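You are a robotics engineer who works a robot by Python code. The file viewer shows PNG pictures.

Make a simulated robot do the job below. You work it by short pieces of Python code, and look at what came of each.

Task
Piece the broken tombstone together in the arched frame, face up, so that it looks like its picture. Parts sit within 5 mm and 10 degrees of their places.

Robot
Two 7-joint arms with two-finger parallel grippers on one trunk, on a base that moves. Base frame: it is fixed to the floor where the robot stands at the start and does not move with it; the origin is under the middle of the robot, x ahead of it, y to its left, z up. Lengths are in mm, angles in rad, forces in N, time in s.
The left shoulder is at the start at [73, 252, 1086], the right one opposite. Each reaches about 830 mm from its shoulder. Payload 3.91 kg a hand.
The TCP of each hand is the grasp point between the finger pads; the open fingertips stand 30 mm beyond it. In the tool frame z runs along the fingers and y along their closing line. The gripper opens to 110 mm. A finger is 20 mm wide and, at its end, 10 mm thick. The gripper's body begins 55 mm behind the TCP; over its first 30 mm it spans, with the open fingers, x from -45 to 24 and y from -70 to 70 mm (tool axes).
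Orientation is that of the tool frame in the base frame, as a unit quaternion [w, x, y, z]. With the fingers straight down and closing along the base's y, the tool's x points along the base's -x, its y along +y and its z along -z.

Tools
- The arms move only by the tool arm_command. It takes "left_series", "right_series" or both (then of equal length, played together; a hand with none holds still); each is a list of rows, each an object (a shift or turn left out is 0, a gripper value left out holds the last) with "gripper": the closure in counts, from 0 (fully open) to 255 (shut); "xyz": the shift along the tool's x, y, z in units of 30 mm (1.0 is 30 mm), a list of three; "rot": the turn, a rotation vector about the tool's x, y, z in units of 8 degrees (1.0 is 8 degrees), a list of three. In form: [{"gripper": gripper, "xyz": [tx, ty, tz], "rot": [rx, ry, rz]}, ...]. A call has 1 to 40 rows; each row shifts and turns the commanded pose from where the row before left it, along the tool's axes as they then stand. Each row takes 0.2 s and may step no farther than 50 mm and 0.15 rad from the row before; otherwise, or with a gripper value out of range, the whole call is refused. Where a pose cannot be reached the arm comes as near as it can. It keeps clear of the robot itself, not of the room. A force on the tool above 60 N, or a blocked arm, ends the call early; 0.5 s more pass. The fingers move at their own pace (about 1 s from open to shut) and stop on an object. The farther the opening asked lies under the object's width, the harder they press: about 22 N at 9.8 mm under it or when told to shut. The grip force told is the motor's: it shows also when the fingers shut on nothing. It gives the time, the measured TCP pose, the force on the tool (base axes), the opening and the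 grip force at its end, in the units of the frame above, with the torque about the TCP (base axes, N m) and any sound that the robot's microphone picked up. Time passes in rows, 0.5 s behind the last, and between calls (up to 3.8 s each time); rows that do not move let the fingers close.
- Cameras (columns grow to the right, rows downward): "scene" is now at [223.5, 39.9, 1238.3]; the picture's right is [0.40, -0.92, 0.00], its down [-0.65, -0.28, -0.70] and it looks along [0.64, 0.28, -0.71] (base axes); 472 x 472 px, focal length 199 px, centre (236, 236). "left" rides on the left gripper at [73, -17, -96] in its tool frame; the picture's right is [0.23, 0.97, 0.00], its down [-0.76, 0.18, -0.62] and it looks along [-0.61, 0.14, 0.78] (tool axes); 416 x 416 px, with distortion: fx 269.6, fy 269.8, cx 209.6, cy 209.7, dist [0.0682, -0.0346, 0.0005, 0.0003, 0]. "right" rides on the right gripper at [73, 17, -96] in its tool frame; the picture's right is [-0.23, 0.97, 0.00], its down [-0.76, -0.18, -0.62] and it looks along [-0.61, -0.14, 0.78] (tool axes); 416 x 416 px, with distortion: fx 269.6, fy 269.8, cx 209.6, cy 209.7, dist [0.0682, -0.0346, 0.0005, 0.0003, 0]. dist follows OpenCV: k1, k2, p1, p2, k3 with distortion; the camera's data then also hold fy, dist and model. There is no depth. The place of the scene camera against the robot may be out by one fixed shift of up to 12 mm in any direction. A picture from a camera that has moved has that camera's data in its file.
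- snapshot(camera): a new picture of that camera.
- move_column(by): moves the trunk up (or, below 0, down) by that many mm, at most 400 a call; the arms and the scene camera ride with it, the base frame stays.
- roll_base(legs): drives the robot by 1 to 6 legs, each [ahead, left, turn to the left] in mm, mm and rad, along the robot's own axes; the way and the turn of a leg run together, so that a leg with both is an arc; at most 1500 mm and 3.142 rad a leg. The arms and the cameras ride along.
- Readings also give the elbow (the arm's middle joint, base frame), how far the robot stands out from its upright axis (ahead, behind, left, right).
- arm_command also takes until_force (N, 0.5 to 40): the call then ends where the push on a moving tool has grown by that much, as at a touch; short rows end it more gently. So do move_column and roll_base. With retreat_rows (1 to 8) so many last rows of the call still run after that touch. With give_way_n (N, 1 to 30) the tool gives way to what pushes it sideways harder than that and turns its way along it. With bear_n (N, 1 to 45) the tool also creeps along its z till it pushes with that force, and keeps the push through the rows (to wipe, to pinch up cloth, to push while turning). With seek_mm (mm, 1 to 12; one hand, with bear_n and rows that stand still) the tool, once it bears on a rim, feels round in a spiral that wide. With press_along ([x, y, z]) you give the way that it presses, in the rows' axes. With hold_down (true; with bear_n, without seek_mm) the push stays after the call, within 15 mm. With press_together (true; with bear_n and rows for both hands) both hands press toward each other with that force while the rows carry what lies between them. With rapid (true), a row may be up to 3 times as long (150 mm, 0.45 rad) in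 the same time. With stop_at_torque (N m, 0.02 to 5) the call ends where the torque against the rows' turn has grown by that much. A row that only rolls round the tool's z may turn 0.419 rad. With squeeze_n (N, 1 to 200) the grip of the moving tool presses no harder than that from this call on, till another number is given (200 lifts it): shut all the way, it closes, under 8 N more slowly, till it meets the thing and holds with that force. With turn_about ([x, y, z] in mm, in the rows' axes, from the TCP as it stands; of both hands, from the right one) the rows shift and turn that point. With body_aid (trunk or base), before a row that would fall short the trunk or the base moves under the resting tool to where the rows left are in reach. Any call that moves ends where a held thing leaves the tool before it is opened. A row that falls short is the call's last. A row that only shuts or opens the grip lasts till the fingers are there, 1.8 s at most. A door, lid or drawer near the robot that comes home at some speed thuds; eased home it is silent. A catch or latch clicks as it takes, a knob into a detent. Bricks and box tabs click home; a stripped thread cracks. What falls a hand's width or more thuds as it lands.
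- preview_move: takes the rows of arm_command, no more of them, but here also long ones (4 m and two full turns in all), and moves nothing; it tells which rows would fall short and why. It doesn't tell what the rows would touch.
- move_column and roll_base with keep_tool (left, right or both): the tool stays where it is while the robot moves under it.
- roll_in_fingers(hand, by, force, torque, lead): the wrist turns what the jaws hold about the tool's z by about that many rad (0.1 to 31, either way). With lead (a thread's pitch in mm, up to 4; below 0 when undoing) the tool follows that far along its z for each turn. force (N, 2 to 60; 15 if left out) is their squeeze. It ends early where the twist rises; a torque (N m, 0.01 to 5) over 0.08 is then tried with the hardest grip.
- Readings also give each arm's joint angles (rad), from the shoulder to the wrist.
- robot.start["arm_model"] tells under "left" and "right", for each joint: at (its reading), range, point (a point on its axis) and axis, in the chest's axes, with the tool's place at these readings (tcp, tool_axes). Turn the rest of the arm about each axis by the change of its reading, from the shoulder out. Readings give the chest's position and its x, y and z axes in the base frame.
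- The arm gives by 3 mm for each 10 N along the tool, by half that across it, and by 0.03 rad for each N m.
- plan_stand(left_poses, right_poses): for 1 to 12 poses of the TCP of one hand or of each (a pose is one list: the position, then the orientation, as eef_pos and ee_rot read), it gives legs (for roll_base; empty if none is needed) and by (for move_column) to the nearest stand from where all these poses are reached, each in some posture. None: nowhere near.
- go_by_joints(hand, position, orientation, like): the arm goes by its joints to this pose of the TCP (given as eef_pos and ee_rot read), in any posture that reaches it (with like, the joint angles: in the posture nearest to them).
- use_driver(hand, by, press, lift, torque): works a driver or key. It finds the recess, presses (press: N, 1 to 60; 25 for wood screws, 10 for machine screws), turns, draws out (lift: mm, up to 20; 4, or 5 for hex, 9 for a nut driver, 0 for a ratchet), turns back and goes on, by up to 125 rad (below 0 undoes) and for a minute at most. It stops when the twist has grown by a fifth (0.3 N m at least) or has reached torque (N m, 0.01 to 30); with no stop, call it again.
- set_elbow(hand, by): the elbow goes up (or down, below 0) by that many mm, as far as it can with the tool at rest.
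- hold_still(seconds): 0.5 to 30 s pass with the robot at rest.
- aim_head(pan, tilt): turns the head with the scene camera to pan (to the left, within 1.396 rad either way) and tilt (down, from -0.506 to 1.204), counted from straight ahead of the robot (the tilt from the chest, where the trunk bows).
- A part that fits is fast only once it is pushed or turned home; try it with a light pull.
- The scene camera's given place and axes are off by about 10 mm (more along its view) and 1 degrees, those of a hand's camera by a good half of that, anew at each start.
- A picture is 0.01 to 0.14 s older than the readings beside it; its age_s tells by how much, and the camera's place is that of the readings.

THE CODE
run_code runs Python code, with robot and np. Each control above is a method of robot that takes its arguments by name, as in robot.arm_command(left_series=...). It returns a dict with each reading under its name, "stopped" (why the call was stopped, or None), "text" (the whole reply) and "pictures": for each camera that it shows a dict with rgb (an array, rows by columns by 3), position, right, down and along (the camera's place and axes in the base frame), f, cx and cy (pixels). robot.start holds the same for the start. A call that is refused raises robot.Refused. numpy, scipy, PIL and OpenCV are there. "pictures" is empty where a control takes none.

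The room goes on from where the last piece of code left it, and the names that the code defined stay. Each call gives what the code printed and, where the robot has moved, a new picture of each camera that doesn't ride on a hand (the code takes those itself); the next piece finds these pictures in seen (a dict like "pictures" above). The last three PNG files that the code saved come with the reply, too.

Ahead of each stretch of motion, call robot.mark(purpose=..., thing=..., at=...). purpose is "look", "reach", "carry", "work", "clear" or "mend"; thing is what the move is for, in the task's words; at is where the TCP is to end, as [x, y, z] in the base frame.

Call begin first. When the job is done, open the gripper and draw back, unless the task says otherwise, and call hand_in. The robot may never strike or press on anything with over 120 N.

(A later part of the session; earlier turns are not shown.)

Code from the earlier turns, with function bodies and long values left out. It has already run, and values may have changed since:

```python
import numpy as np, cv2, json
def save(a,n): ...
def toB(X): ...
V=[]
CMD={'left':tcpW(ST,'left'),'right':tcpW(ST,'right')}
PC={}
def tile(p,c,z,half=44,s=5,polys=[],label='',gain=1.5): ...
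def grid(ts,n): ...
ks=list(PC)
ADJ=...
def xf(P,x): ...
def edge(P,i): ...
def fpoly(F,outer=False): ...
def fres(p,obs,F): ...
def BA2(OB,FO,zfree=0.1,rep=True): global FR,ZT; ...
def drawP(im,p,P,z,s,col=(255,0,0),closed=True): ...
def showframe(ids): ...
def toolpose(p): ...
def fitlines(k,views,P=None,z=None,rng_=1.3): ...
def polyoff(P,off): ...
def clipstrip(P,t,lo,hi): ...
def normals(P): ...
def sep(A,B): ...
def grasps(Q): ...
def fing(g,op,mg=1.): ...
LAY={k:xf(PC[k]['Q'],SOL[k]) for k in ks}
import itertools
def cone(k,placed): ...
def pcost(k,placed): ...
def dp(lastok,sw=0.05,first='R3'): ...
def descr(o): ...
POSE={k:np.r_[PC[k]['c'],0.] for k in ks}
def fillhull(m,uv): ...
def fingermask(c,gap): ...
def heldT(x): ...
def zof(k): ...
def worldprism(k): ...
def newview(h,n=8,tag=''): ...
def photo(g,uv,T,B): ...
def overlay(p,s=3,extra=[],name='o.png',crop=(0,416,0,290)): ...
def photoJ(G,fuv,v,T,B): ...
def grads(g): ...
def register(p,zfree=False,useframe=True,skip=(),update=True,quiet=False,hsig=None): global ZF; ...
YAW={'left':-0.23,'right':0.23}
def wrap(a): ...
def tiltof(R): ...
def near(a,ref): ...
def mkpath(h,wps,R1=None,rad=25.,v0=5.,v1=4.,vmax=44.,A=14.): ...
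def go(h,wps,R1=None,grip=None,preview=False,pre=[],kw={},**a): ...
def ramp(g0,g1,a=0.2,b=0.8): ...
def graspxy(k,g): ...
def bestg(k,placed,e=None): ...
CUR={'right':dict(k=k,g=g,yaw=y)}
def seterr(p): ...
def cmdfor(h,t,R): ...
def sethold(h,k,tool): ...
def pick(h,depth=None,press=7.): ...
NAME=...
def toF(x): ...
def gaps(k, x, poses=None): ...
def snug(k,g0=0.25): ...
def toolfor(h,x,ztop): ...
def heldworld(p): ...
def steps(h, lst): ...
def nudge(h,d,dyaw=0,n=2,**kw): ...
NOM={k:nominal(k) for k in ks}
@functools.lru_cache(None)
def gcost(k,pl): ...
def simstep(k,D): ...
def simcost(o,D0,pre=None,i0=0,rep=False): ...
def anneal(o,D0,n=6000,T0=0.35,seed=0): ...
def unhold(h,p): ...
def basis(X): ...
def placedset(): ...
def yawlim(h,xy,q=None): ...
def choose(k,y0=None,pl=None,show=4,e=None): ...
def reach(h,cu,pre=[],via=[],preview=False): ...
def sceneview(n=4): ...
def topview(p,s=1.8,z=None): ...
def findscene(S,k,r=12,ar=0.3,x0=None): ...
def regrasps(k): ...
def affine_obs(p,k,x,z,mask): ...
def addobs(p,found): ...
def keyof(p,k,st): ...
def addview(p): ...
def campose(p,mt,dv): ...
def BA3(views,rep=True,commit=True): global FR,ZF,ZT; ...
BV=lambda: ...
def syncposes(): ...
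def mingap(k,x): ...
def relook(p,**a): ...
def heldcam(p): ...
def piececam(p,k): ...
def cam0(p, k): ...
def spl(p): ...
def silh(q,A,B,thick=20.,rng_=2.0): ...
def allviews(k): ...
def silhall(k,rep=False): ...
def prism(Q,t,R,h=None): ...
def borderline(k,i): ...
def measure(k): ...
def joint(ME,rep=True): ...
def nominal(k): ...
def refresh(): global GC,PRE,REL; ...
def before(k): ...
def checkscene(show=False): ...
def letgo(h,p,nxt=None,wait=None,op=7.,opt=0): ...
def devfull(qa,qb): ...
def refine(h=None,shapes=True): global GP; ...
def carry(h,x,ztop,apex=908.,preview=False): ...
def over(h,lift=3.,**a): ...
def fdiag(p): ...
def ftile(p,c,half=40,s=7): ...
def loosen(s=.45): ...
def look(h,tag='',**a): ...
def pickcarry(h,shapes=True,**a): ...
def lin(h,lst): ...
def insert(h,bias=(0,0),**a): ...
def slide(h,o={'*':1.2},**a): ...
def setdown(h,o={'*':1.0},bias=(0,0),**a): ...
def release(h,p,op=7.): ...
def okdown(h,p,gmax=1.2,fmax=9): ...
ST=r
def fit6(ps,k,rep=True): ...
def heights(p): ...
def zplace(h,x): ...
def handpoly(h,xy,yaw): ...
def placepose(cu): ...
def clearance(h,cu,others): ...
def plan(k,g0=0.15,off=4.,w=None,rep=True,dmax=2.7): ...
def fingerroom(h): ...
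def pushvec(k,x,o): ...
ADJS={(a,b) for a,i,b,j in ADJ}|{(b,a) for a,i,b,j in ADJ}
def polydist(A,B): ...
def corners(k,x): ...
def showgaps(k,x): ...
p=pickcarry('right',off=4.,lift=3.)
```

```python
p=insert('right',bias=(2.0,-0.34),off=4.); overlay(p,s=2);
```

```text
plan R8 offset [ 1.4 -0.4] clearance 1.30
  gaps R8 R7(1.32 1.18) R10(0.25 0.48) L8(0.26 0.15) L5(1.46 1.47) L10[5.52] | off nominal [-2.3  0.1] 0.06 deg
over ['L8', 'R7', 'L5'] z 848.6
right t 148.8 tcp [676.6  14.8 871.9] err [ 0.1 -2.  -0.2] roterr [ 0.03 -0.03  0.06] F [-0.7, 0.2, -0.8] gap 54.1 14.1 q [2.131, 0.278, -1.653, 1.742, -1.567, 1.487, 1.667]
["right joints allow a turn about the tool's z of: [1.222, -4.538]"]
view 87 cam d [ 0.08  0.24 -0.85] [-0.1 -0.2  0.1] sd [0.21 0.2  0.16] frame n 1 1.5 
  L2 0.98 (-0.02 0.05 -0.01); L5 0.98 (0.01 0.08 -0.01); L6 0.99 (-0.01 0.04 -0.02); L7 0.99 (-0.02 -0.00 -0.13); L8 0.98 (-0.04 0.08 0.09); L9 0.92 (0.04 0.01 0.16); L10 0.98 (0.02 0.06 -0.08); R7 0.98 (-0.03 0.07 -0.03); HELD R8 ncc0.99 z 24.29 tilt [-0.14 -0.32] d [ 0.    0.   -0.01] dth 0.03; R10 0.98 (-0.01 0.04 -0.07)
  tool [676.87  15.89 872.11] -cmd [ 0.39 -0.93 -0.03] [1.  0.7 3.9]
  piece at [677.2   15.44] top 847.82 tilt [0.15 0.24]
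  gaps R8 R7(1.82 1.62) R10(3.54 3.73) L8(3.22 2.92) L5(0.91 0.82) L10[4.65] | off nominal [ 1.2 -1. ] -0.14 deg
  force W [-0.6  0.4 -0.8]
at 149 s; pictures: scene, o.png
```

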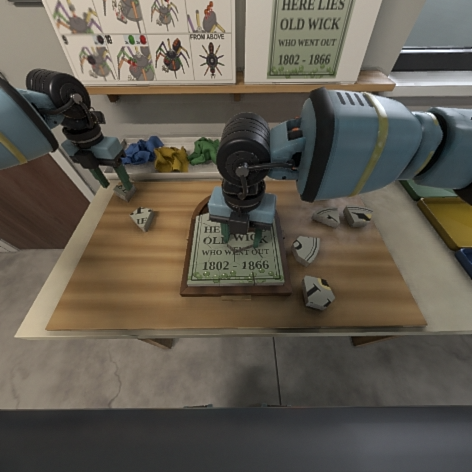

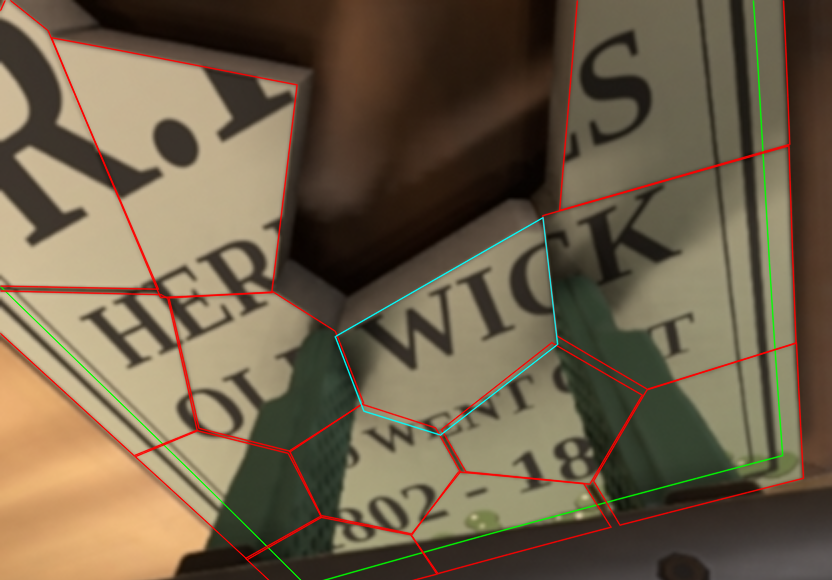

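```python
p=slide('right',{'R10':.6,'L8':.6},off=4.)
if okdown('right',p,gmax=1.2):
    p=release('right',p)
    o=choose('R4',pl=before('R4'),show=4); c3=choose('L3',y0=CUR['left']['yaw']+CUR['left']['turn'],pl=before('L3'),show=3)
    print([clearance('right',c,[CUR['left']]+c3[:2]) for c in o[:3]])
overlay(p,s=2);
```

```text
plan R8 offset [ 1.5 -0.4] clearance 1.29
  gaps R8 R7(1.33 1.20) R10(0.23 0.49) L8(0.31 0.15) L5(1.43 1.45) L10[5.49] | off nominal [-2.3  0.1] 0.08 deg
push [-0.7  0.2]
right t 149.5 tcp [673.3  17.7 873.3] err [ 1.1 -0.5  0.4] roterr [ 0.18  0.21 -0.16] F [1.0, 0.1, 0.3] gap 54.1 13.9 q [2.133, 0.278, -1.653, 1.752, -1.567, 1.487, 1.679]
["right joints allow a turn about the tool's z of: [1.222, -4.538]"]
view 88 cam d [-0.05  0.28 -0.76] [-1.1 -0.3 -0.1] sd [0.22 0.2  0.15] frame n 1 2.0 
  L2 0.98 (0.02 0.01 -0.01); L5 0.98 (-0.03 0.04 -0.01); L6 0.99 (-0.00 0.02 0.00); L7 0.99 (-0.00 0.02 -0.07); L8 0.98 (0.04 0.05 0.00); L9 0.92 (0.01 0.07 0.01); L10 0.98 (-0.04 0.03 0.04); R7 0.99 (0.02 0.01 0.02); HELD R8 ncc0.99 z 24.28 tilt [-0.21 -0.35] d [ 0. -0. -0.] dth 0.02; R10 0.98 (0.03 0.13 0.01)
  tool [673.28  17.31 872.79] -cmd [ 1.13 -0.91 -0.11] [ 3.6  3.4 -0.2]
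  piece at [673.64  16.85] top 848.51 tilt [0.08 0.21]
  gaps R8 R7(1.16 0.94) R10(0.16 0.33) L8(0.39 0.07) L5(1.63 1.54) L10[5.63] | off nominal [-2.3  0.4] -0.15 deg
  force W [ 1.  -0.2  0.3]
  OK
right t 150.1 tcp [673.   17.8 873.2] err [ 0.8 -0.4  0.3] roterr [ 0.26 -0.4  -0.16] F [0.2, -0.5, -0.3] gap 61.1 0.1 q [2.135, 0.278, -1.655, 1.759, -1.576, 1.485, 1.684]
["right joints allow a turn about the tool's z of: [1.222, -4.538]"]
view 89 cam d [-0.33  0.31 -1.17] [-0.6 -0.3 -1. ] sd [0.2  0.19 0.15] frame n 1 1.6 
  L2 0.98 (0.09 0.00 -0.05); L5 0.98 (-0.05 0.02 -0.06); L6 0.99 (0.04 -0.02 -0.04); L7 0.98 (0.09 -0.02 -0.01); L8 0.98 (-0.05 0.04 -0.16); L9 0.92 (0.03 0.08 -0.11); L10 0.98 (-0.06 -0.04 -0.03); R3 0.97 (0.12 0.16 0.04); R7 0.97 (0.04 0.01 -0.03); R8 0.99 (0.00 0.16 -0.35); R10 0.98 (0.02 0.08 -0.11)
  tool [672.98  17.36 872.7 ] -cmd [ 0.83 -0.86 -0.2 ] [ 3.4 -5.6 -1. ]
  gaps R8 R7(1.08 0.73) R10(0.16 0.24) L8(0.56 0.09) L5(1.79 1.55) L10[5.70] | off nominal [-2.3  0.5] -0.50 deg
   R4 e 0 w61 b-5 m7 al0 yaw -190 -> -139 DROP cost 0.57
   R4 e 0 w61 b-5 m7 al0 yaw -10 -> 41 DROP cost 0.82
   R4 e 2 w55 b-7 m3 al0 yaw -253 -> -203 DROP cost 0.91
   R4 e 4 w52 b11 m7 al0 yaw -122 -> -71 DROP cost 0.99
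   L3 e 0 w51 b0 m9 al0 yaw 226 -> 211 DROP cost 0.52
   L3 e 2 w50 b-1 m8 al0 yaw 174 -> 159 DROP cost 0.56
   L3 e 0 w51 b0 m9 al0 yaw 46 -> 31 DROP cost 0.73
[[52, 7, 24], [55, 9, 24], [102, 56, 68]]
at 150 s; pictures: scene, o.png
```

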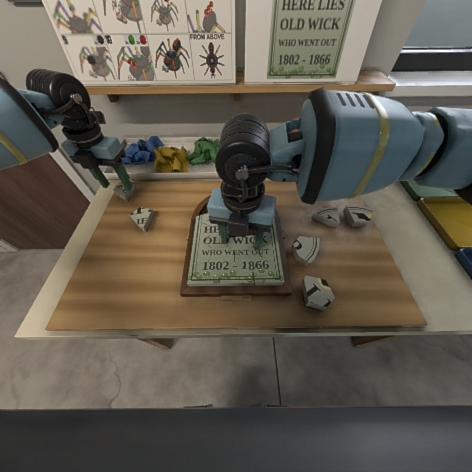

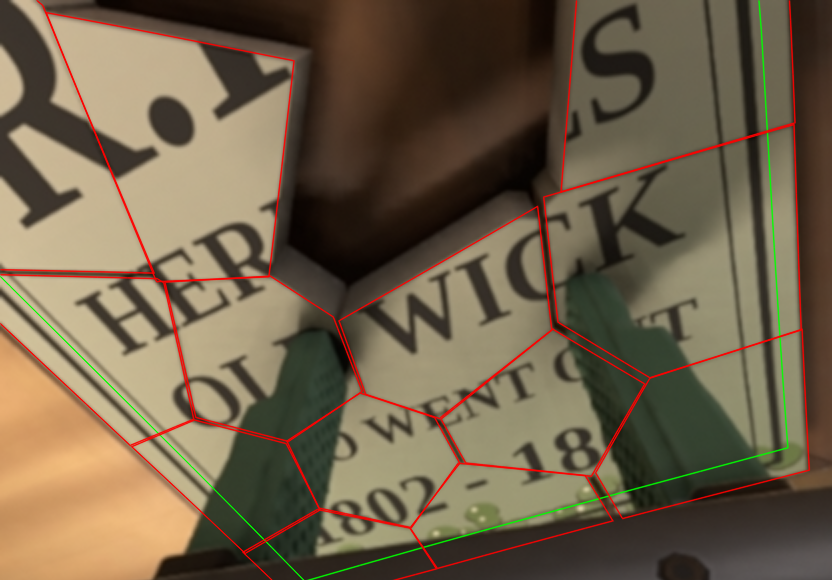

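```python
reach('right',o[0]); p=look('right','hover R4'); addview(p)
p=look('left','hover L1'); addview(p); assert fingerroom('left')>1.5
p=pickcarry('left',off=4.5)
```

```text
right t 152.3 tcp [ 764.1 -201.2  875.9] err [-1.3 -0.8 -0.1] roterr [ 0.17 -0.28 -0.26] F [-0.3, -0.4, 0.0] gap 70.7 0.1 q [2.101, 0.735, -1.628, 1.637, -1.58, 1.506, 1.079]
["right joints allow a turn about the tool's z of: [1.92, -4.014]"]
view 90 cam d [0.16 0.15 0.09] [ 0.2  0.4 -1.1] sd [0.19 0.23 0.2 ] frame n 4 0.3 
  R4 0.99 (-0.03 -0.18 -0.11); R5 0.98 (0.02 0.06 -0.01); R6 0.98 (-0.00 0.10 0.04)
  tool [ 764.53 -201.81  875.87] -cmd [-0.85 -1.39 -0.13] [ 1.  -4.  -3.4]
view 91 cam d [ 0.37  0.43 -0.16] [-0.6  0.5  0.2] sd [0.26 0.24 0.35] frame n 0  
  L1 0.99 (-0.03 -0.04 -0.01)
  tool [860.63 349.72 875.32] -cmd [ 0.19  0.17 -0.68] [-0.4  1.6  0.1]
finger room L3 57.2
left t 153.5 tcp [860.2 349.2 858.1] err [-0.  -0.2  0.5] roterr [-0.1  -0.24  0.14] F [-0.2, -0.4, -0.2] gap 45.1 13.4 q [1.981, 0.641, -1.461, 1.093, -1.677, 1.552, 0.291]
["left joints allow a turn about the tool's z of: [3.142, -2.618]"]
view 92 cam d [0.11 0.2  0.15] [-0.1  0.1  0.1] sd [0.45 0.45 0.33] frame n 0  
  L1 0.98 (-0.42 -0.79 0.32)
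  tool [859.31 348.82 857.52] -cmd [-0.94 -0.59 -0.11] [-1.4 -3.9  2.9]
held [ 7.547  4.132 -2.979 25.017  0.    -0.006] depth 5.0 w 46.0
mounts [ -0.7  -0.6  -4.8 -15.2  -2.8  -5.5  -2.4  -6.5   1.   -0.1   7.4   7.7   4.5  -1.9]
FR [580.427  29.333  -0.004 190.938 175.081  95.707  15.383 828.596] [0.1  0.09 0.   0.12 0.19 0.19 0.02 0.21] ZT [832.59   8.  ] [0.21 0.11]
g,W,H1,R [  0.81 189.59 175.1   94.78] [0.16 0.42 0.62 0.28]
[(('L1', 2, 14), [3.5]), (('L2', 0, 16), [-3.6, -3.6]), (('L3', 4, 7), [3.4]), (('L4', 0, 24), [3.6, 3.4]), (('L5', 2, 18), [-6.4]), (('L7', 0, 16), [4.4]), (('L8', 3, 18), [3.3, 5.2]), (('R5', 3, 18), [-4.2]), (('R6', 0, 19), [-3.2, -3.7, -3.6]), (('R9', 0, 12), [3.9]), (('R9', 1, 4), [4.5])]
changed []
plan L1 offset [ 2.5 -3.7] clearance 2.74
  gaps L1 R8(0.64 0.82) R7(0.36 0.16) L6(1.65 1.76)  | off nominal [-2.1  1. ] -0.36 deg
left t 156.6 tcp [703.7  18.7 889.7] err [-0.6 -0.   0.2] roterr [-0.33 -0.09  0.08] F [0.4, 0.3, -0.1] gap 45.1 13.0 q [2.009, 0.192, -1.471, 1.583, -1.672, 1.649, 1.932]
["left joints allow a turn about the tool's z of: [4.887, -1.047]"]
view 93 cam d [ 0.91  0.27 -0.03] [-1.   1.6  0.5] sd [0.21 0.22 0.15] frame n 4 0.3 
  HELD L1 ncc0.98 z 24.92 tilt [ 0.01 -0.36] d [ 0.08 -0.05 -0.05] dth -0.05; L2 0.98 (-0.28 -0.17 0.16); L5 0.95 (-0.07 -0.16 0.11); L6 0.99 (-0.10 -0.11 0.12); L7 0.98 (-0.16 -0.06 -0.03); L8 0.97 (-0.15 -0.11 0.01); L10 0.98 (-0.02 -0.25 0.07); R1 0.98 (0.38 0.21 -0.17); R3 0.98 (0.31 -0.03 0.07); R7 0.99 (-0.21 -0.15 0.04); R8 0.99 (-0.21 -0.14 0.11); R10 0.99 (-0.18 -0.15 0.06)
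  tool [704.13  19.23 889.66] -cmd [-0.23  0.5   0.13] [-3.7 -2.4 -0.2]
  piece at [712.95  19.68] top 864.79 tilt [-0.25 -0.1 ]
  gaps L1 R8(3.54 3.57) R7(4.24 3.98) L6(1.77 1.74)  | off nominal [ 0.8 -1.8] -0.42 deg
93 [(0, 1, [0.01, -0.09]), (0, 2, [0.01, 0.01]), (1, 0, [-0.5, -0.39]), (1, 1, [-0.09, -0.19])]
at 157 s; pictures: scene, a.png, o.png
```

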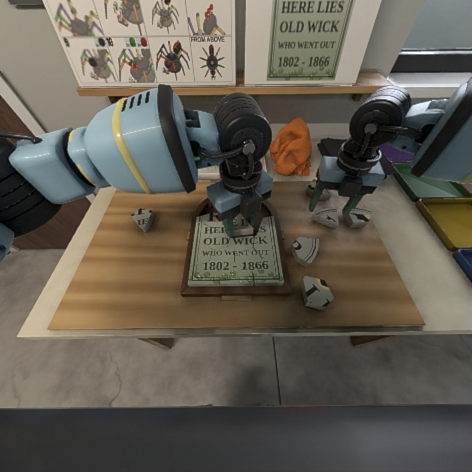

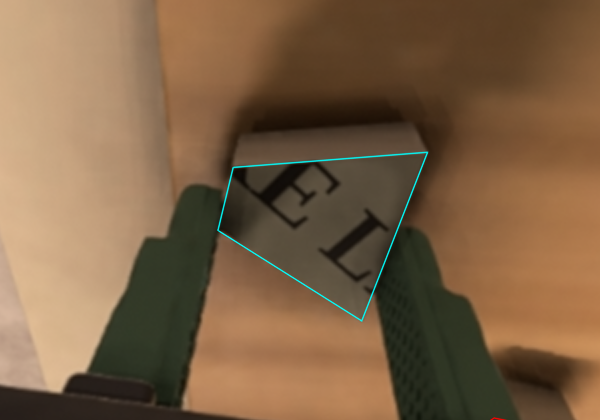

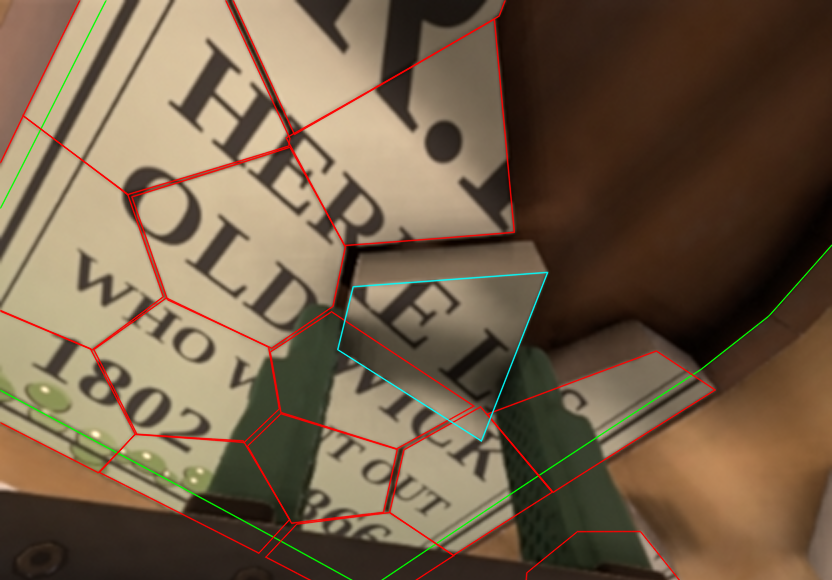

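```python
p=setdown('left',{'*':0.35},off=4.5); 
if okdown('left',p,gmax=1.6):
    p=release('left',p); overlay(p,s=2,name='b.png')
    o=choose('L3',pl=before('L3'),show=2,e=2); reach('left',o[0]); p=look('left','hover L3'); addview(p); fingerroom('left')
    k='L3'; save(grid([tile(q,[0,0],0,half=38,s=7,polys=[(PC[k]['Q'],(255,0,0),1)],gain=1.7,label=str(q['id'])) for q in [piececam(p,k),piececam(V[33],k),cam0(V[10],k)]],3),'o.png')
```

```text
plan L1 offset [ 1.7 -4.1] clearance 2.80
  gaps L1 R8(1.56 1.71) R7(0.36 0.15) L6(0.86 0.95)  | off nominal [-1.5  1.3] -0.28 deg
push [0.1 0.4] over ['R8', 'R7'] z 848.8
left t 157.8 tcp [701.8  20.  874.3] err [-0.4 -2.2  0.8] roterr [ 0.01 -0.24 -0.22] F [-0.5, -0.2, -0.2] gap 45.1 13.3 q [1.988, 0.195, -1.491, 1.59, -1.693, 1.635, 1.937]
["left joints allow a turn about the tool's z of: [4.887, -1.047]"]
view 94 cam d [0.73 0.53 0.02] [-0.9  0.9  1.3] sd [0.2  0.22 0.16] frame n 2 0.5 
  HELD L1 ncc0.98 z 24.88 tilt [-0.01 -0.37] d [ 0.03 -0.01 -0.04] dth 0.01; L2 0.97 (-0.16 -0.07 0.08); L5 0.97 (0.07 -0.02 0.11); L6 0.98 (-0.11 -0.04 0.04); L7 0.97 (-0.14 -0.04 -0.10); L8 0.97 (-0.00 -0.11 0.05); L10 0.98 (0.12 -0.03 0.04); R1 0.98 (-0.07 -0.10 -0.01); R3 0.99 (-0.01 -0.17 0.07); R7 0.97 (-0.11 -0.07 0.04); R8 1.00 (-0.06 -0.07 0.02); R10 0.99 (-0.07 -0.10 -0.08)
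  tool [701.74  20.92 874.54] -cmd [-0.44 -1.27  1.03] [ 0.9 -5.5 -2.6]
  piece at [710.61  21.61] top 849.74 tilt [ 0.25 -0.18]
  gaps L1 R8(1.50 1.52) R7(1.43 1.18) L6(1.78 1.74)  | off nominal [-1.6  0.1] -0.41 deg
  force W [-0.5 -0.  -0.2]
  OK
left t 158.4 tcp [701.8  20.4 874.3] err [-0.3 -1.8  0.8] roterr [ 0.1  -0.11 -0.17] F [-0.4, 0.6, -0.4] gap 52.3 0.1 q [1.988, 0.197, -1.491, 1.592, -1.693, 1.635, 1.937]
["left joints allow a turn about the tool's z of: [4.887, -1.047]"]
view 95 cam d [0.62 0.37 0.  ] [-0.9  0.7  0.8] sd [0.2  0.21 0.15] frame n 2 0.3 
  L1 0.98 (-0.16 0.23 0.38); L2 0.97 (-0.08 -0.06 0.05); L5 0.97 (-0.03 -0.08 -0.02); L6 0.99 (-0.07 -0.05 0.01); L7 0.98 (-0.08 -0.08 -0.11); L8 0.98 (-0.07 -0.07 0.07); L10 0.98 (0.10 -0.03 0.02); R1 0.98 (-0.06 -0.09 -0.00); R3 0.99 (-0.05 -0.11 0.05); R7 0.97 (-0.07 -0.06 -0.02); R8 0.99 (0.04 -0.05 0.01); R10 0.99 (-0.04 -0.07 0.01)
  tool [701.65  21.22 874.55] -cmd [-0.52 -0.96  1.04] [ 1.3 -4.8 -1.8]
  gaps L1 R8(1.18 1.53) R7(1.06 0.93) L6(1.48 1.73)  | off nominal [-1.7  0.4] -0.03 deg
   L3 e 2 w50 b-2 m8 al0 yaw 174 -> 159 DROP cost 0.56
   L3 e 2 w50 b-2 m8 al0 yaw -6 -> -21 DROP cost 0.81
left t 160.9 tcp [765.6 271.6 876.9] err [-1.2  0.1  0.9] roterr [ 0.11 -0.02  0.09] F [-0.2, 0.1, 0.3] gap 59.7 0.0 q [1.984, 0.761, -1.456, 1.641, -1.658, 1.607, 0.768]
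["left joints allow a turn about the tool's z of: [3.665, -2.269]"]
view 96 cam d [-0.24  0.48 -0.02] [-0.7  0.1  0.2] sd [0.24 0.24 0.31] frame n 1 1.7 
  L2 0.96 (-0.02 -0.31 0.21); L3 0.99 (0.02 -0.08 -0.04)
  tool [766.13 272.2  876.8 ] -cmd [-0.67  0.67  0.8 ] [ 1.7 -1.   0.2]
finger room frame 92.3
at 161 s; pictures: scene, b.png, o.png
```

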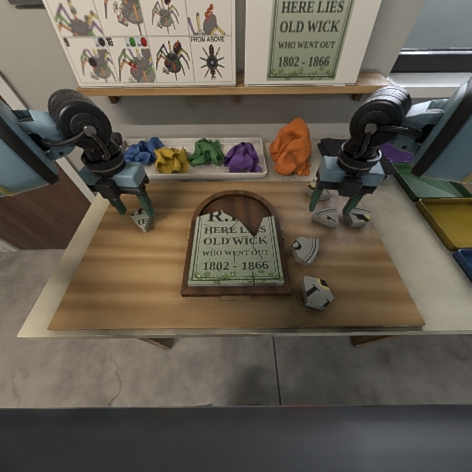

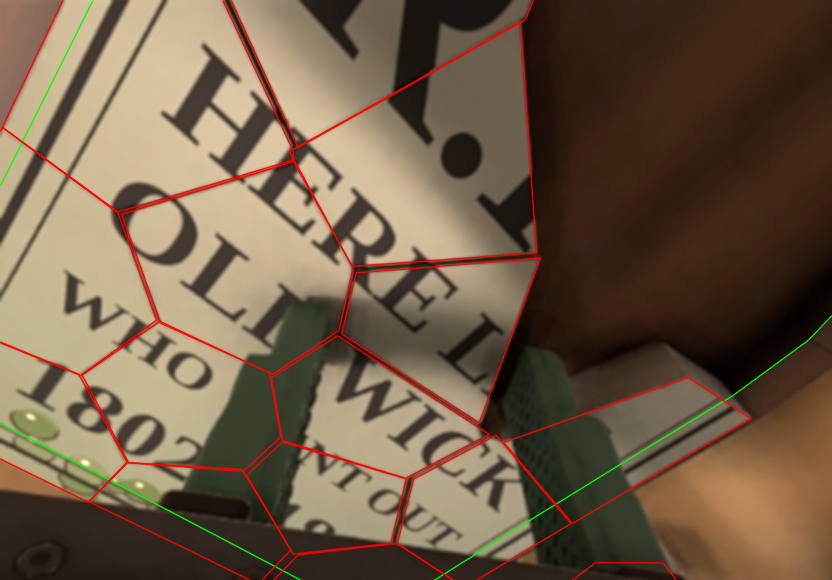

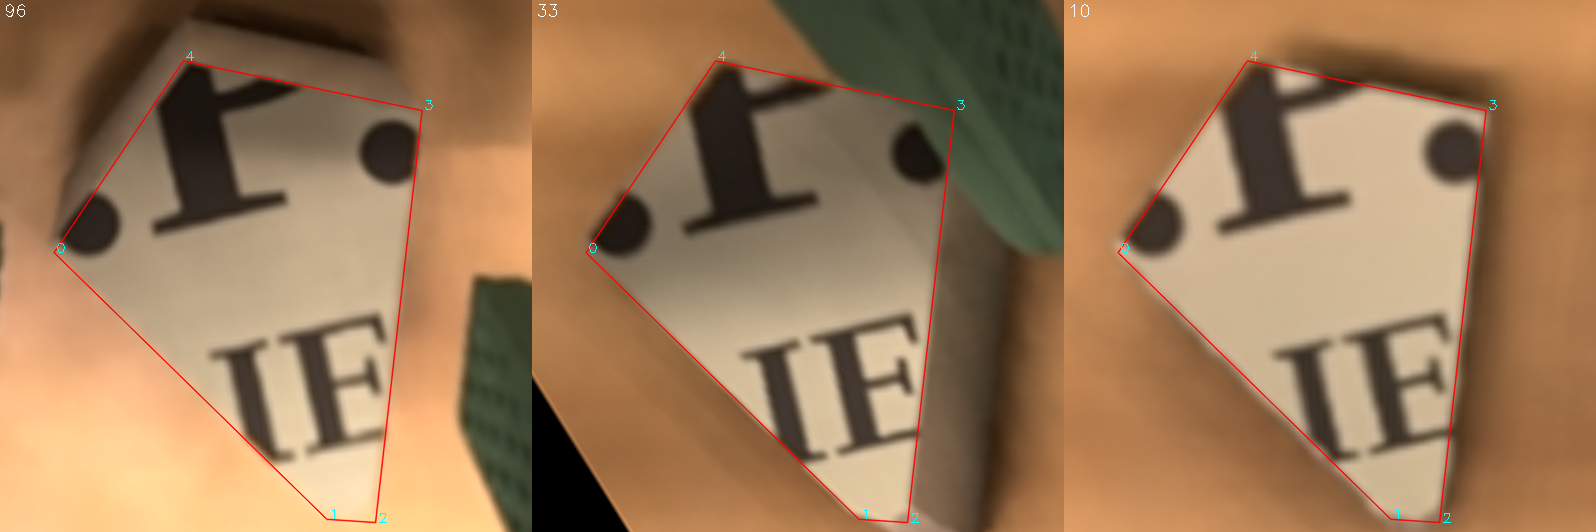

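```python
k='L3'; c=(PC[k]['Q'][1]+PC[k]['Q'][2])/2
qs=[piececam(V[i],k) for i in (96,33,34,78,79) if k in V[i]['found']]+[cam0(V[10],k)]
save(grid([tile(q,c,0,half=12,s=16,polys=[(PC[k]['Q'],(255,0,0),1)],gain=1.3,label=str(q['id'])) for q in qs],3),'o.png')
print(np.round(PC[k]['Q'],1),np.round(LAY['L3'],1),np.round(LAY['R8'],1),np.round(LAY['L5'],1))
```

```text
[[  1.9  30.3]
 [-36.2  -8.7]
 [-36.6 -15.7]
 [ 22.2 -22.3]
 [ 29.3  11.8]] [[162.5 -11. ]
 [116.2 -39.7]
 [114.1 -46.4]
 [169.6 -66.9]
 [184.7 -35.5]] [[110.4  12.7]
 [ 86.2  17.5]
 [ 69.2   1.2]
 [ 84.9 -38.1]
 [117.2 -43.8]] [[ 56.6 -57.3]
 [ 55.9 -94.8]
 [108.3 -94.7]
 [116.3 -44.5]
 [ 84.3 -38.9]]
at 161 s; pictures: o.png
```

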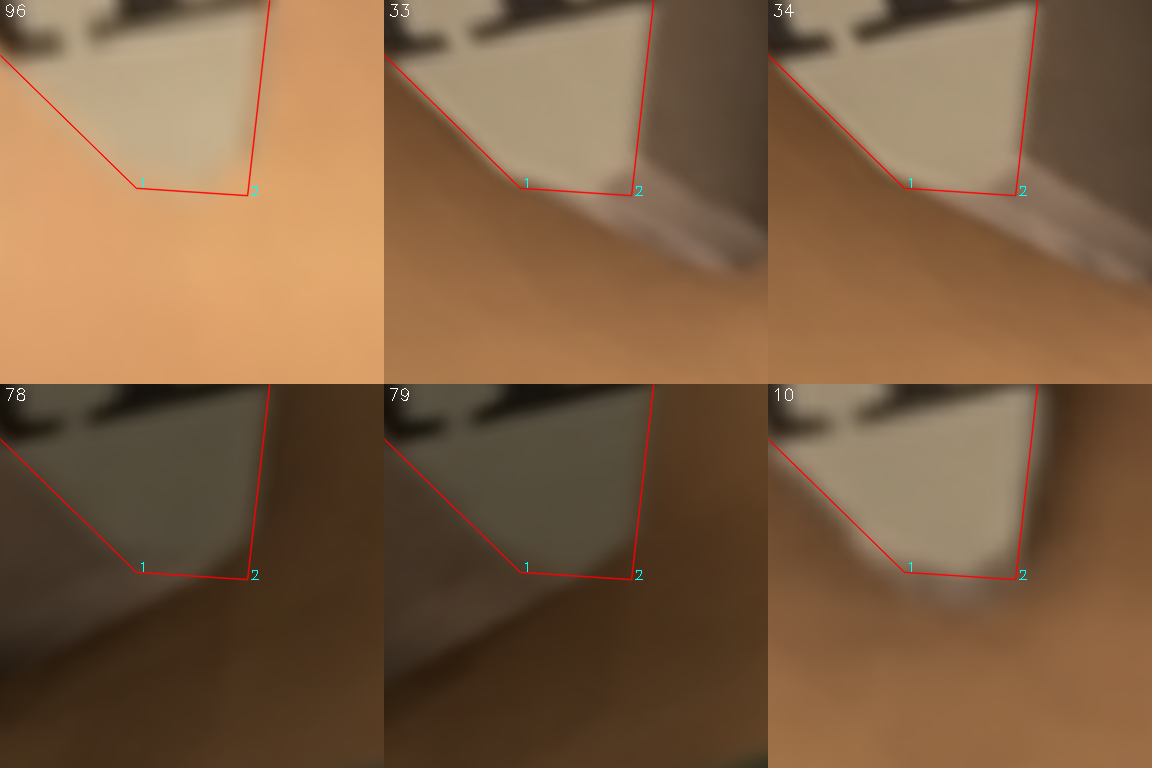

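```python
p=pickcarry('left',off=5.,dmax=1.7)
```

```text
left t 162.1 tcp [767.6 270.4 857.1] err [ 0.1 -0.4  0.9] roterr [ 0.21 -0.08  0.14] F [-0.5, -0.7, 0.2] gap 49.9 15.5 q [1.951, 0.754, -1.468, 1.63, -1.684, 1.576, 0.766]
["left joints allow a turn about the tool's z of: [3.665, -2.269]"]
view 97 cam d [-0.01  0.01  0.55] [ 0.6 -0.2 -0.1] sd [0.45 0.36 0.31] frame n 1 0.4 
  L3 0.98 (0.05 -1.51 0.05)
  tool [767.16 270.11 856.9 ] -cmd [-0.35 -0.67  0.71] [ 2.3 -0.9  2.9]
held [-0.271  5.525 -3.031 24.3   -0.001  0.   ] depth 5.7 w 50.0
mounts [ -0.7  -0.6  -4.9 -15.2  -2.8  -5.6  -2.2  -6.5   1.   -0.1   7.4   7.7   4.5  -1.9]
FR [580.43   29.333  -0.004 190.952 175.084  95.701  15.381 828.602] [0.1  0.09 0.   0.12 0.19 0.18 0.02 0.21] ZT [832.61   8.  ] [0.2  0.11]
g,W,H1,R [  0.85 189.68 175.22  94.83] [0.16 0.41 0.61 0.28]
[(('L1', 2, 14), [3.3]), (('L2', 0, 16), [-3.6, -3.6]), (('L3', 4, 16), [5.9, 6.0]), (('L4', 0, 24), [3.6, 3.4]), (('L5', 2, 18), [-6.6]), (('L7', 0, 16), [4.5]), (('L8', 3, 18), [3.2, 5.1]), (('R5', 3, 18), [-4.0]), (('R6', 0, 19), [-3.7, -3.6]), (('R9', 0, 12), [3.8])]
changed [('L3', 4, [-0.6, 0.8]), ('R9', 1, [-0.6, 0.7])]
plan L3 offset [4.9 0.8] clearance 3.55
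  gaps L3 L10(1.37 1.13) L1(1.66 1.82) R8[-0.53] L6[3.22] L5[-2.46] | off nominal [-1.6 -0.4] 0.18 deg
left t 164.7 tcp [738.9  -5.4 890.7] err [-0.8  0.   1.9] roterr [-0.01  0.12  0.2 ] F [0.2, -0.4, -0.8] gap 49.9 13.0 q [2.028, 0.079, -1.482, 1.344, -1.663, 1.635, 0.916]
["left joints allow a turn about the tool's z of: [3.84, -2.094]"]
view 98 cam d [-0.84 -0.56 -0.52] [-0.3 -0.2  0.3] sd [0.23 0.2  0.21] frame n 6 0.4 
  L2 0.98 (0.37 0.15 -0.05); HELD L3 ncc0.99 z 24.19 tilt [-0.04 -0.07] d [ 0.01 -0.02  0.01] dth 0.04; L5 0.96 (0.41 0.26 -0.04); L6 0.99 (0.33 0.10 0.05); L7 0.99 (-0.69 -0.21 0.15); L8 0.96 (0.38 0.21 0.03); L10 0.98 (0.20 0.38 -0.22); R6 0.95 (-0.04 -0.18 0.02); R8 0.99 (0.35 0.18 -0.06)
  tool [739.07  -6.55 888.9 ] -cmd [-0.59 -1.16  0.1 ] [1.4 2.4 1.9]
  piece at [736.95 -11.57] top 864.70 tilt [0.12 0.21]
  gaps L3 L10(2.37 2.49) L1(3.89 4.17) R8[3.50] L6[5.18] L5[1.38] | off nominal [ 2.8 -0.3] 0.33 deg
98 [(0, 1, [-0.01, -0.01]), (0, 2, [-0.01, -0.21]), (1, 0, [0.09, 0.09]), (1, 0, [-0.11, -0.11]), (1, 1, [-0.21, 0.19]), (1, 2, [0.04, -0.36])]
at 165 s; pictures: scene, a.png, o.png
```

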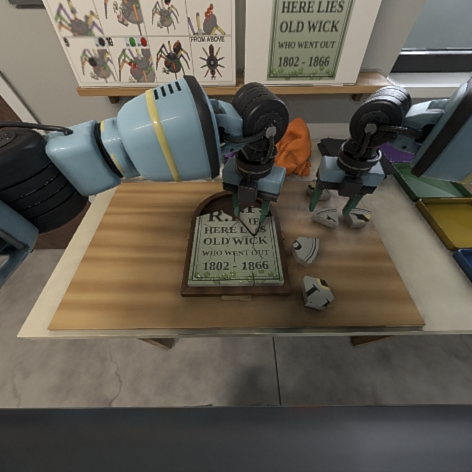

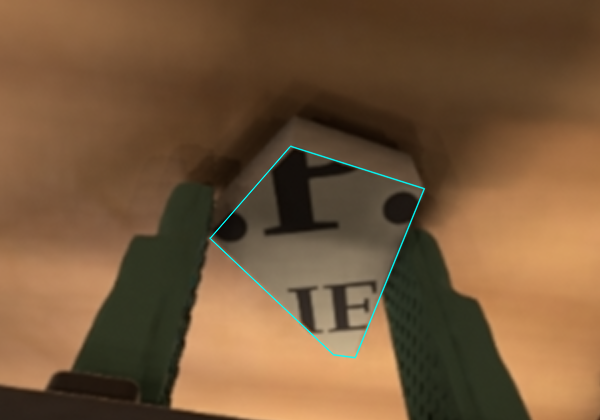

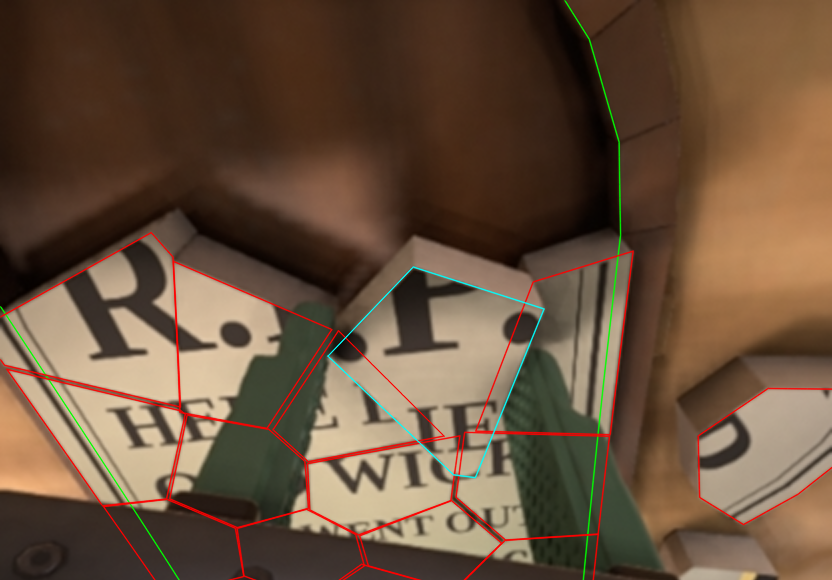

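```python
p=setdown('left',{'*':0.0},off=5.5,dmax=2.4); overlay(p,s=2,name='a.png')
if okdown('left',p,gmax=2.2):
    p=release('left',p); overlay(p,s=2,name='b.png')
```

```text
plan L3 offset [5.3 1. ] clearance 3.29
  gaps L3 L10(0.57 0.46) L1(1.37 1.44) R8[-1.46] L6[3.31] L5[-3.08] | off nominal [-2.4 -0.5] 0.09 deg
push [ 0. -0.] over ['L10', 'L6', 'L1'] z 849.5
left t 165.9 tcp [734.5  -6.  872.9] err [ 0.1 -0.5 -0.7] roterr [ 0.18 -0.18 -0.13] F [0.6, 0.3, -1.3] gap 49.9 12.9 q [2.004, 0.087, -1.501, 1.374, -1.689, 1.611, 0.927]
["left joints allow a turn about the tool's z of: [3.84, -2.094]"]
view 99 cam d [-0.16  0.08 -0.01] [-0.5  1.2  0.2] sd [0.21 0.2  0.2 ] frame n 6 0.8 
  L1 0.98 (0.38 0.09 0.03); L2 0.98 (0.25 -0.19 -0.17); HELD L3 ncc0.99 z 24.22 tilt [-0.  -0.1] d [-0.02  0.01  0.02] dth -0.02; L5 0.98 (0.04 0.09 0.08); L6 0.99 (0.13 -0.18 0.06); L7 0.99 (0.12 -0.19 -0.07); L10 0.98 (-0.10 0.03 -0.06); R6 0.96 (-0.03 -0.05 0.04); R8 0.99 (0.15 -0.04 0.02)
  tool [734.14  -6.5  872.93] -cmd [-0.26 -1.   -0.68] [ 3.3 -2.6 -3.2]
  piece at [732.17 -11.51] top 848.69 tilt [ 0.15 -0.28]
  gaps L3 L10(1.05 0.69) L1(1.43 1.19) R8[-1.38] L6[2.98] L5[-2.69] | off nominal [-1.9 -0.2] -0.23 deg
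  force W [ 0.7  0.1 -1.3]
  OK
left t 166.5 tcp [734.7  -5.9 872.8] err [ 0.3 -0.4 -0.8] roterr [ 0.22 -0.07 -0.13] F [0.4, 0.4, 0.1] gap 56.7 0.1 q [2.004, 0.087, -1.501, 1.374, -1.689, 1.611, 0.927]
["left joints allow a turn about the tool's z of: [3.84, -2.094]"]
view 100 cam d [-0.01  0.13 -0.06] [-0.3  1.1  0.6] sd [0.21 0.2  0.19] frame n 5 0.6 
  L1 0.98 (0.07 -0.06 -0.13); L2 0.99 (0.05 -0.05 -0.10); L3 0.99 (0.41 0.11 0.06); L5 0.98 (0.01 -0.03 -0.14); L6 0.99 (0.10 -0.04 0.02); L7 0.99 (0.10 -0.08 -0.02); L10 0.97 (-0.13 -0.06 0.06); R6 0.96 (-0.01 -0.03 0.03); R8 0.99 (0.07 -0.01 -0.08)
  tool [734.31  -6.4  872.82] -cmd [-0.09 -0.9  -0.79] [ 3.  -1.7 -3.2]
  gaps L3 L10(1.39 1.02) L1(1.38 1.31) R8[-1.05] L6[2.85] L5[-2.41] | off nominal [-1.5 -0.1] -0.17 deg
at 167 s; pictures: scene, a.png, b.png
```

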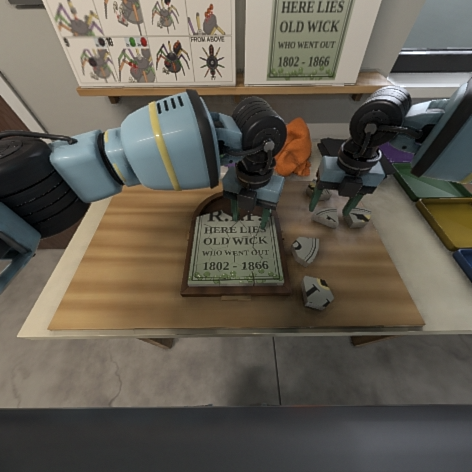

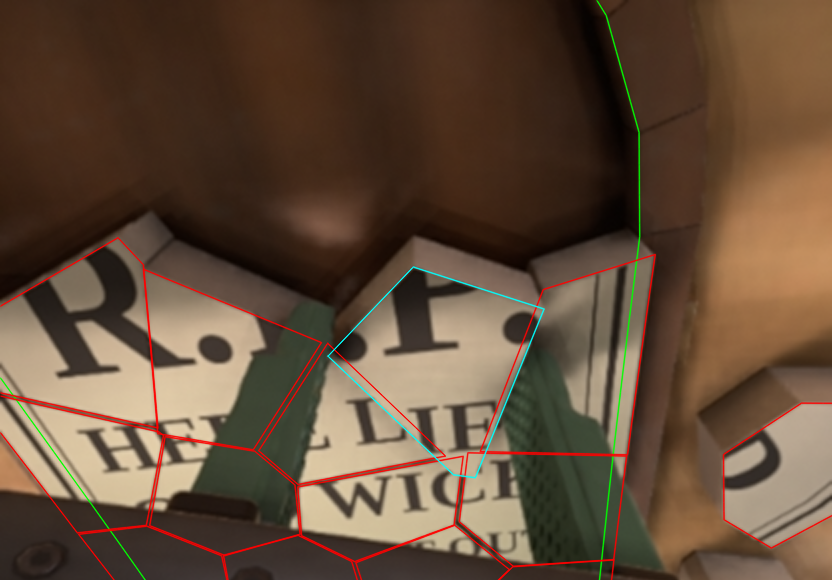

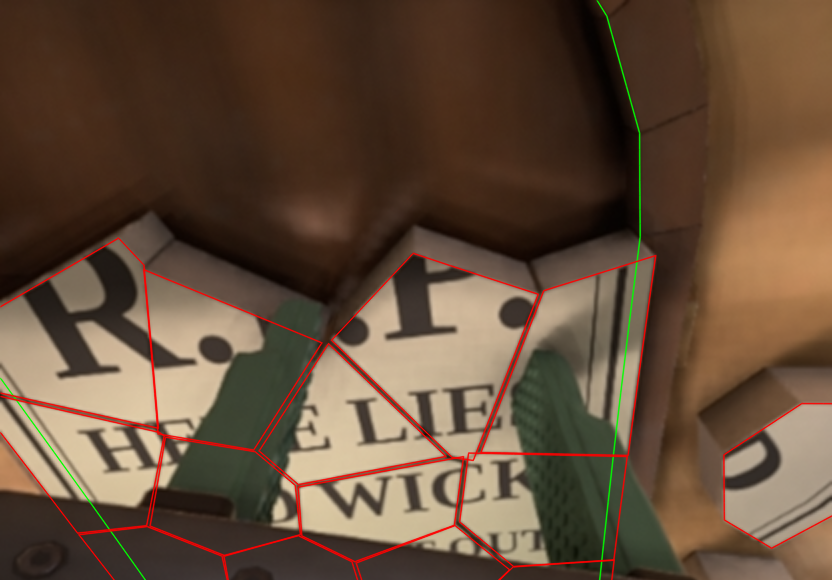

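```python
h='left'; rest=[680,370,1000,YAW[h]]; robot.mark(purpose="clear",thing=NAME['L3'],at=toB(rest[:3]))
go(h,[[*CMD[h][0][:2],930,YAW[h]],rest],grip=ramp(ST['left_finger_gap'],110,.3,.8),rad=[(45,60)])
D0={k:POSE[k][:2]-NOM[k][:2] for k in placedset()}; print({k:np.round(v,1).tolist() for k,v in D0.items()})
rs=sorted((simcost(list(o),D0)[-1][1],o) for o in itertools.permutations(['R4','R6','R9','R5','R2']) if o[0]=='R4')
for c,o in rs[:4]: simcost(list(o),D0,rep=True)
p=look('right','hover R4'); addview(p); assert fingerroom('right')>1.5
p=pickcarry('right',off=5.)
```

```text
left t 169.6 tcp [ 679.6  369.3 1000.9] err [-0.4 -0.7  0.9] roterr [ 0.11 -0.04  0.09] F [-0.1, 0.2, 0.0] gap 110.0 0.0 q [2.182, 1.112, -1.316, 1.918, -1.433, 1.857, 0.485]
["left joints allow a turn about the tool's z of: [3.491, -2.443]"]
{'L7': [-2.1, 0.3], 'L3': [-1.5, -0.1], 'L10': [-0.8, -0.8], 'R3': [-1.3, 0.5], 'R7': [-2.5, 0.4], 'L8': [-1.8, 0.1], 'L4': [0.5, -1.0], 'R10': [-1.6, 0.8], 'L9': [0.3, 1.8], 'R1': [-2.4, 0.4], 'R8': [-2.2, 0.4], 'L2': [-2.7, 0.5], 'L6': [-2.2, 1.5], 'L1': [-1.9, 0.3], 'L5': [-0.3, -0.8]}
R4(e0 tau2.4 d-2.5,0.8 DROP) R5(e1 tau3.3 d-1.5,2.2 DROP) R6(e6 tau2.1 d-1.5,-0.4) R2(e0 tau1.9 d0.2,-0.2) R9(e1 tau1.5 d-0.6,0.3 DROP) => 2.90
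R4(e0 tau2.4 d-2.5,0.8 DROP) R6(e6 tau2.1 d-1.5,-0.4) R5(e1 tau3.3 d-1.5,2.2 DROP) R2(e0 tau1.9 d0.2,-0.2) R9(e1 tau1.5 d-0.6,0.3 DROP) => 2.90
R4(e0 tau2.4 d-2.5,0.8 DROP) R6(e6 tau2.1 d-1.5,-0.4) R2(e0 tau2.5 d-1.0,-1.6) R5(e1 tau2.1 d-0.4,1.0 DROP) R9(e1 tau1.4 d-1.0,0.2 DROP) => 2.93
R4(e0 tau2.4 d-2.5,0.8 DROP) R5(e1 tau3.3 d-1.5,2.2 DROP) R2(e0 tau3.2 d0.0,2.2) R6(e6 tau1.5 d-0.4,-0.4) R9(e1 tau1.3 d-1.2,0.3 DROP) => 3.18
view 101 cam d [ 0.08  0.28 -0.12] [-0.2  0.2 -1.2] sd [0.19 0.21 0.2 ] frame n 4 0.6 
  L3 0.94 (-0.01 0.23 0.18); R4 0.99 (-0.08 -0.16 -0.08); R5 0.98 (0.05 -0.00 0.02); R6 0.98 (0.02 0.15 0.07)
  tool [ 764.39 -201.86  876.53] -cmd [-0.99 -1.45  0.53] [ 0.1 -6.4 -2.9]
finger room R5 14.4
right t 171.3 tcp [ 765.7 -200.2  857.4] err [-0.6 -1.   0.9] roterr [ 0.09 -0.03  0.27] F [0.4, 0.2, -0.1] gap 60.5 12.6 q [2.1, 0.721, -1.653, 1.625, -1.581, 1.484, 1.072]
["right joints allow a turn about the tool's z of: [1.92, -4.014]"]
view 102 cam d [ 0.18 -0.1  -0.32] [ 0.   0.2 -0.1] sd [0.22 0.25 0.21] frame n 2 1.1 
  R4 0.99 (0.09 1.42 0.34); R5 0.98 (-0.02 -0.03 0.00)
  tool [ 765.65 -199.21  856.82] -cmd [-0.64 -0.03  0.35] [-0.2 -1.7  4.5]
held [ 1.791  8.719 -2.962 24.216  0.001  0.004] depth 5.8 w 61.3
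mounts [ -0.7  -0.6  -5.  -15.2  -2.6  -5.7  -1.3  -6.6   1.   -0.2   7.4   7.5   4.5  -1.7]
FR [580.415  29.332  -0.004 190.946 175.077  95.717  15.379 828.592] [0.1  0.09 0.   0.12 0.18 0.18 0.02 0.2 ] ZT [832.64   7.98] [0.2 0.1]
g,W,H1,R [  0.87 189.73 175.28  94.84] [0.15 0.41 0.6  0.28]
[(('L1', 2, 14), [3.4]), (('L2', 0, 16), [-3.7, -3.7]), (('L4', 0, 24), [3.6, 3.4]), (('L5', 2, 18), [-6.6]), (('L7', 0, 16), [4.7]), (('L7', 1, 28), [3.3]), (('L8', 3, 18), [4.9]), (('L10', 3, 9), [6.7]), (('R5', 3, 20), [-4.2]), (('R6', 0, 28), [-3.3, -3.6, -3.5]), (('R9', 0, 12), [3.7])]
changed []
plan R4 offset [ 3.3 -3.6] clearance 2.31
  gaps R4 L7(0.34 0.41) F10(1.51 1.48) F11(0.85 0.78) F12(0.19 0.22)  | off nominal [-2.6  0.6] -0.11 deg
right t 173.9 tcp [780.6  98.3 888.4] err [-0.3 -0.8 -0.4] roterr [ 0.   -0.18  0.24] F [0.0, 0.3, -0.1] gap 60.0 12.0 q [2.122, -0.105, -1.599, 0.995, -1.55, 1.555, 0.38]
["right joints allow a turn about the tool's z of: [2.618, -3.316]"]
view 103 cam d [ 0.11 -0.59  0.47] [ 0.7 -0.2 -0.6] sd [0.24 0.23 0.28] frame n 10 0.8 
  L1 0.96 (-0.00 -0.05 0.03); L2 0.98 (-0.18 -0.35 -0.01); L6 0.97 (-0.08 -0.30 -0.33); L7 0.97 (-0.11 0.39 0.05); HELD R4 ncc0.99 z 24.22 tilt [0.08 0.43] d [ 0.03  0.06 -0.01] dth -0.15; R7 0.97 (0.75 0.10 -0.07)
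  tool [780.37  99.26 888.72] -cmd [-0.49  0.25 -0.13] [-1.8 -4.8  6.5]
  piece at [787.5   93.75] top 864.54 tilt [ 0.02 -0.41]
  gaps R4 L7(2.36 2.62) F10(1.99 2.05) F11(2.62 2.65) F12(3.14 3.27)  | off nominal [ 0.9 -2.8] 0.12 deg
103 [(0, 7, [-0.11, -0.11]), (0, 8, [-0.11, -0.11]), (0, 9, [-0.11, -0.01]), (0, 10, [0.1, 0.1]), (0, 11, [0.2, 0.1]), (0, 12, [0.42, -0.17]), (1, 7, [0.09, 0.39]), (1, 9, [0.49, 0.49]), (1, 10, [-0.1, -0.1]), (1, 11, [0.1, 0.0])]
at 174 s; pictures: scene, a.png, o.png
```

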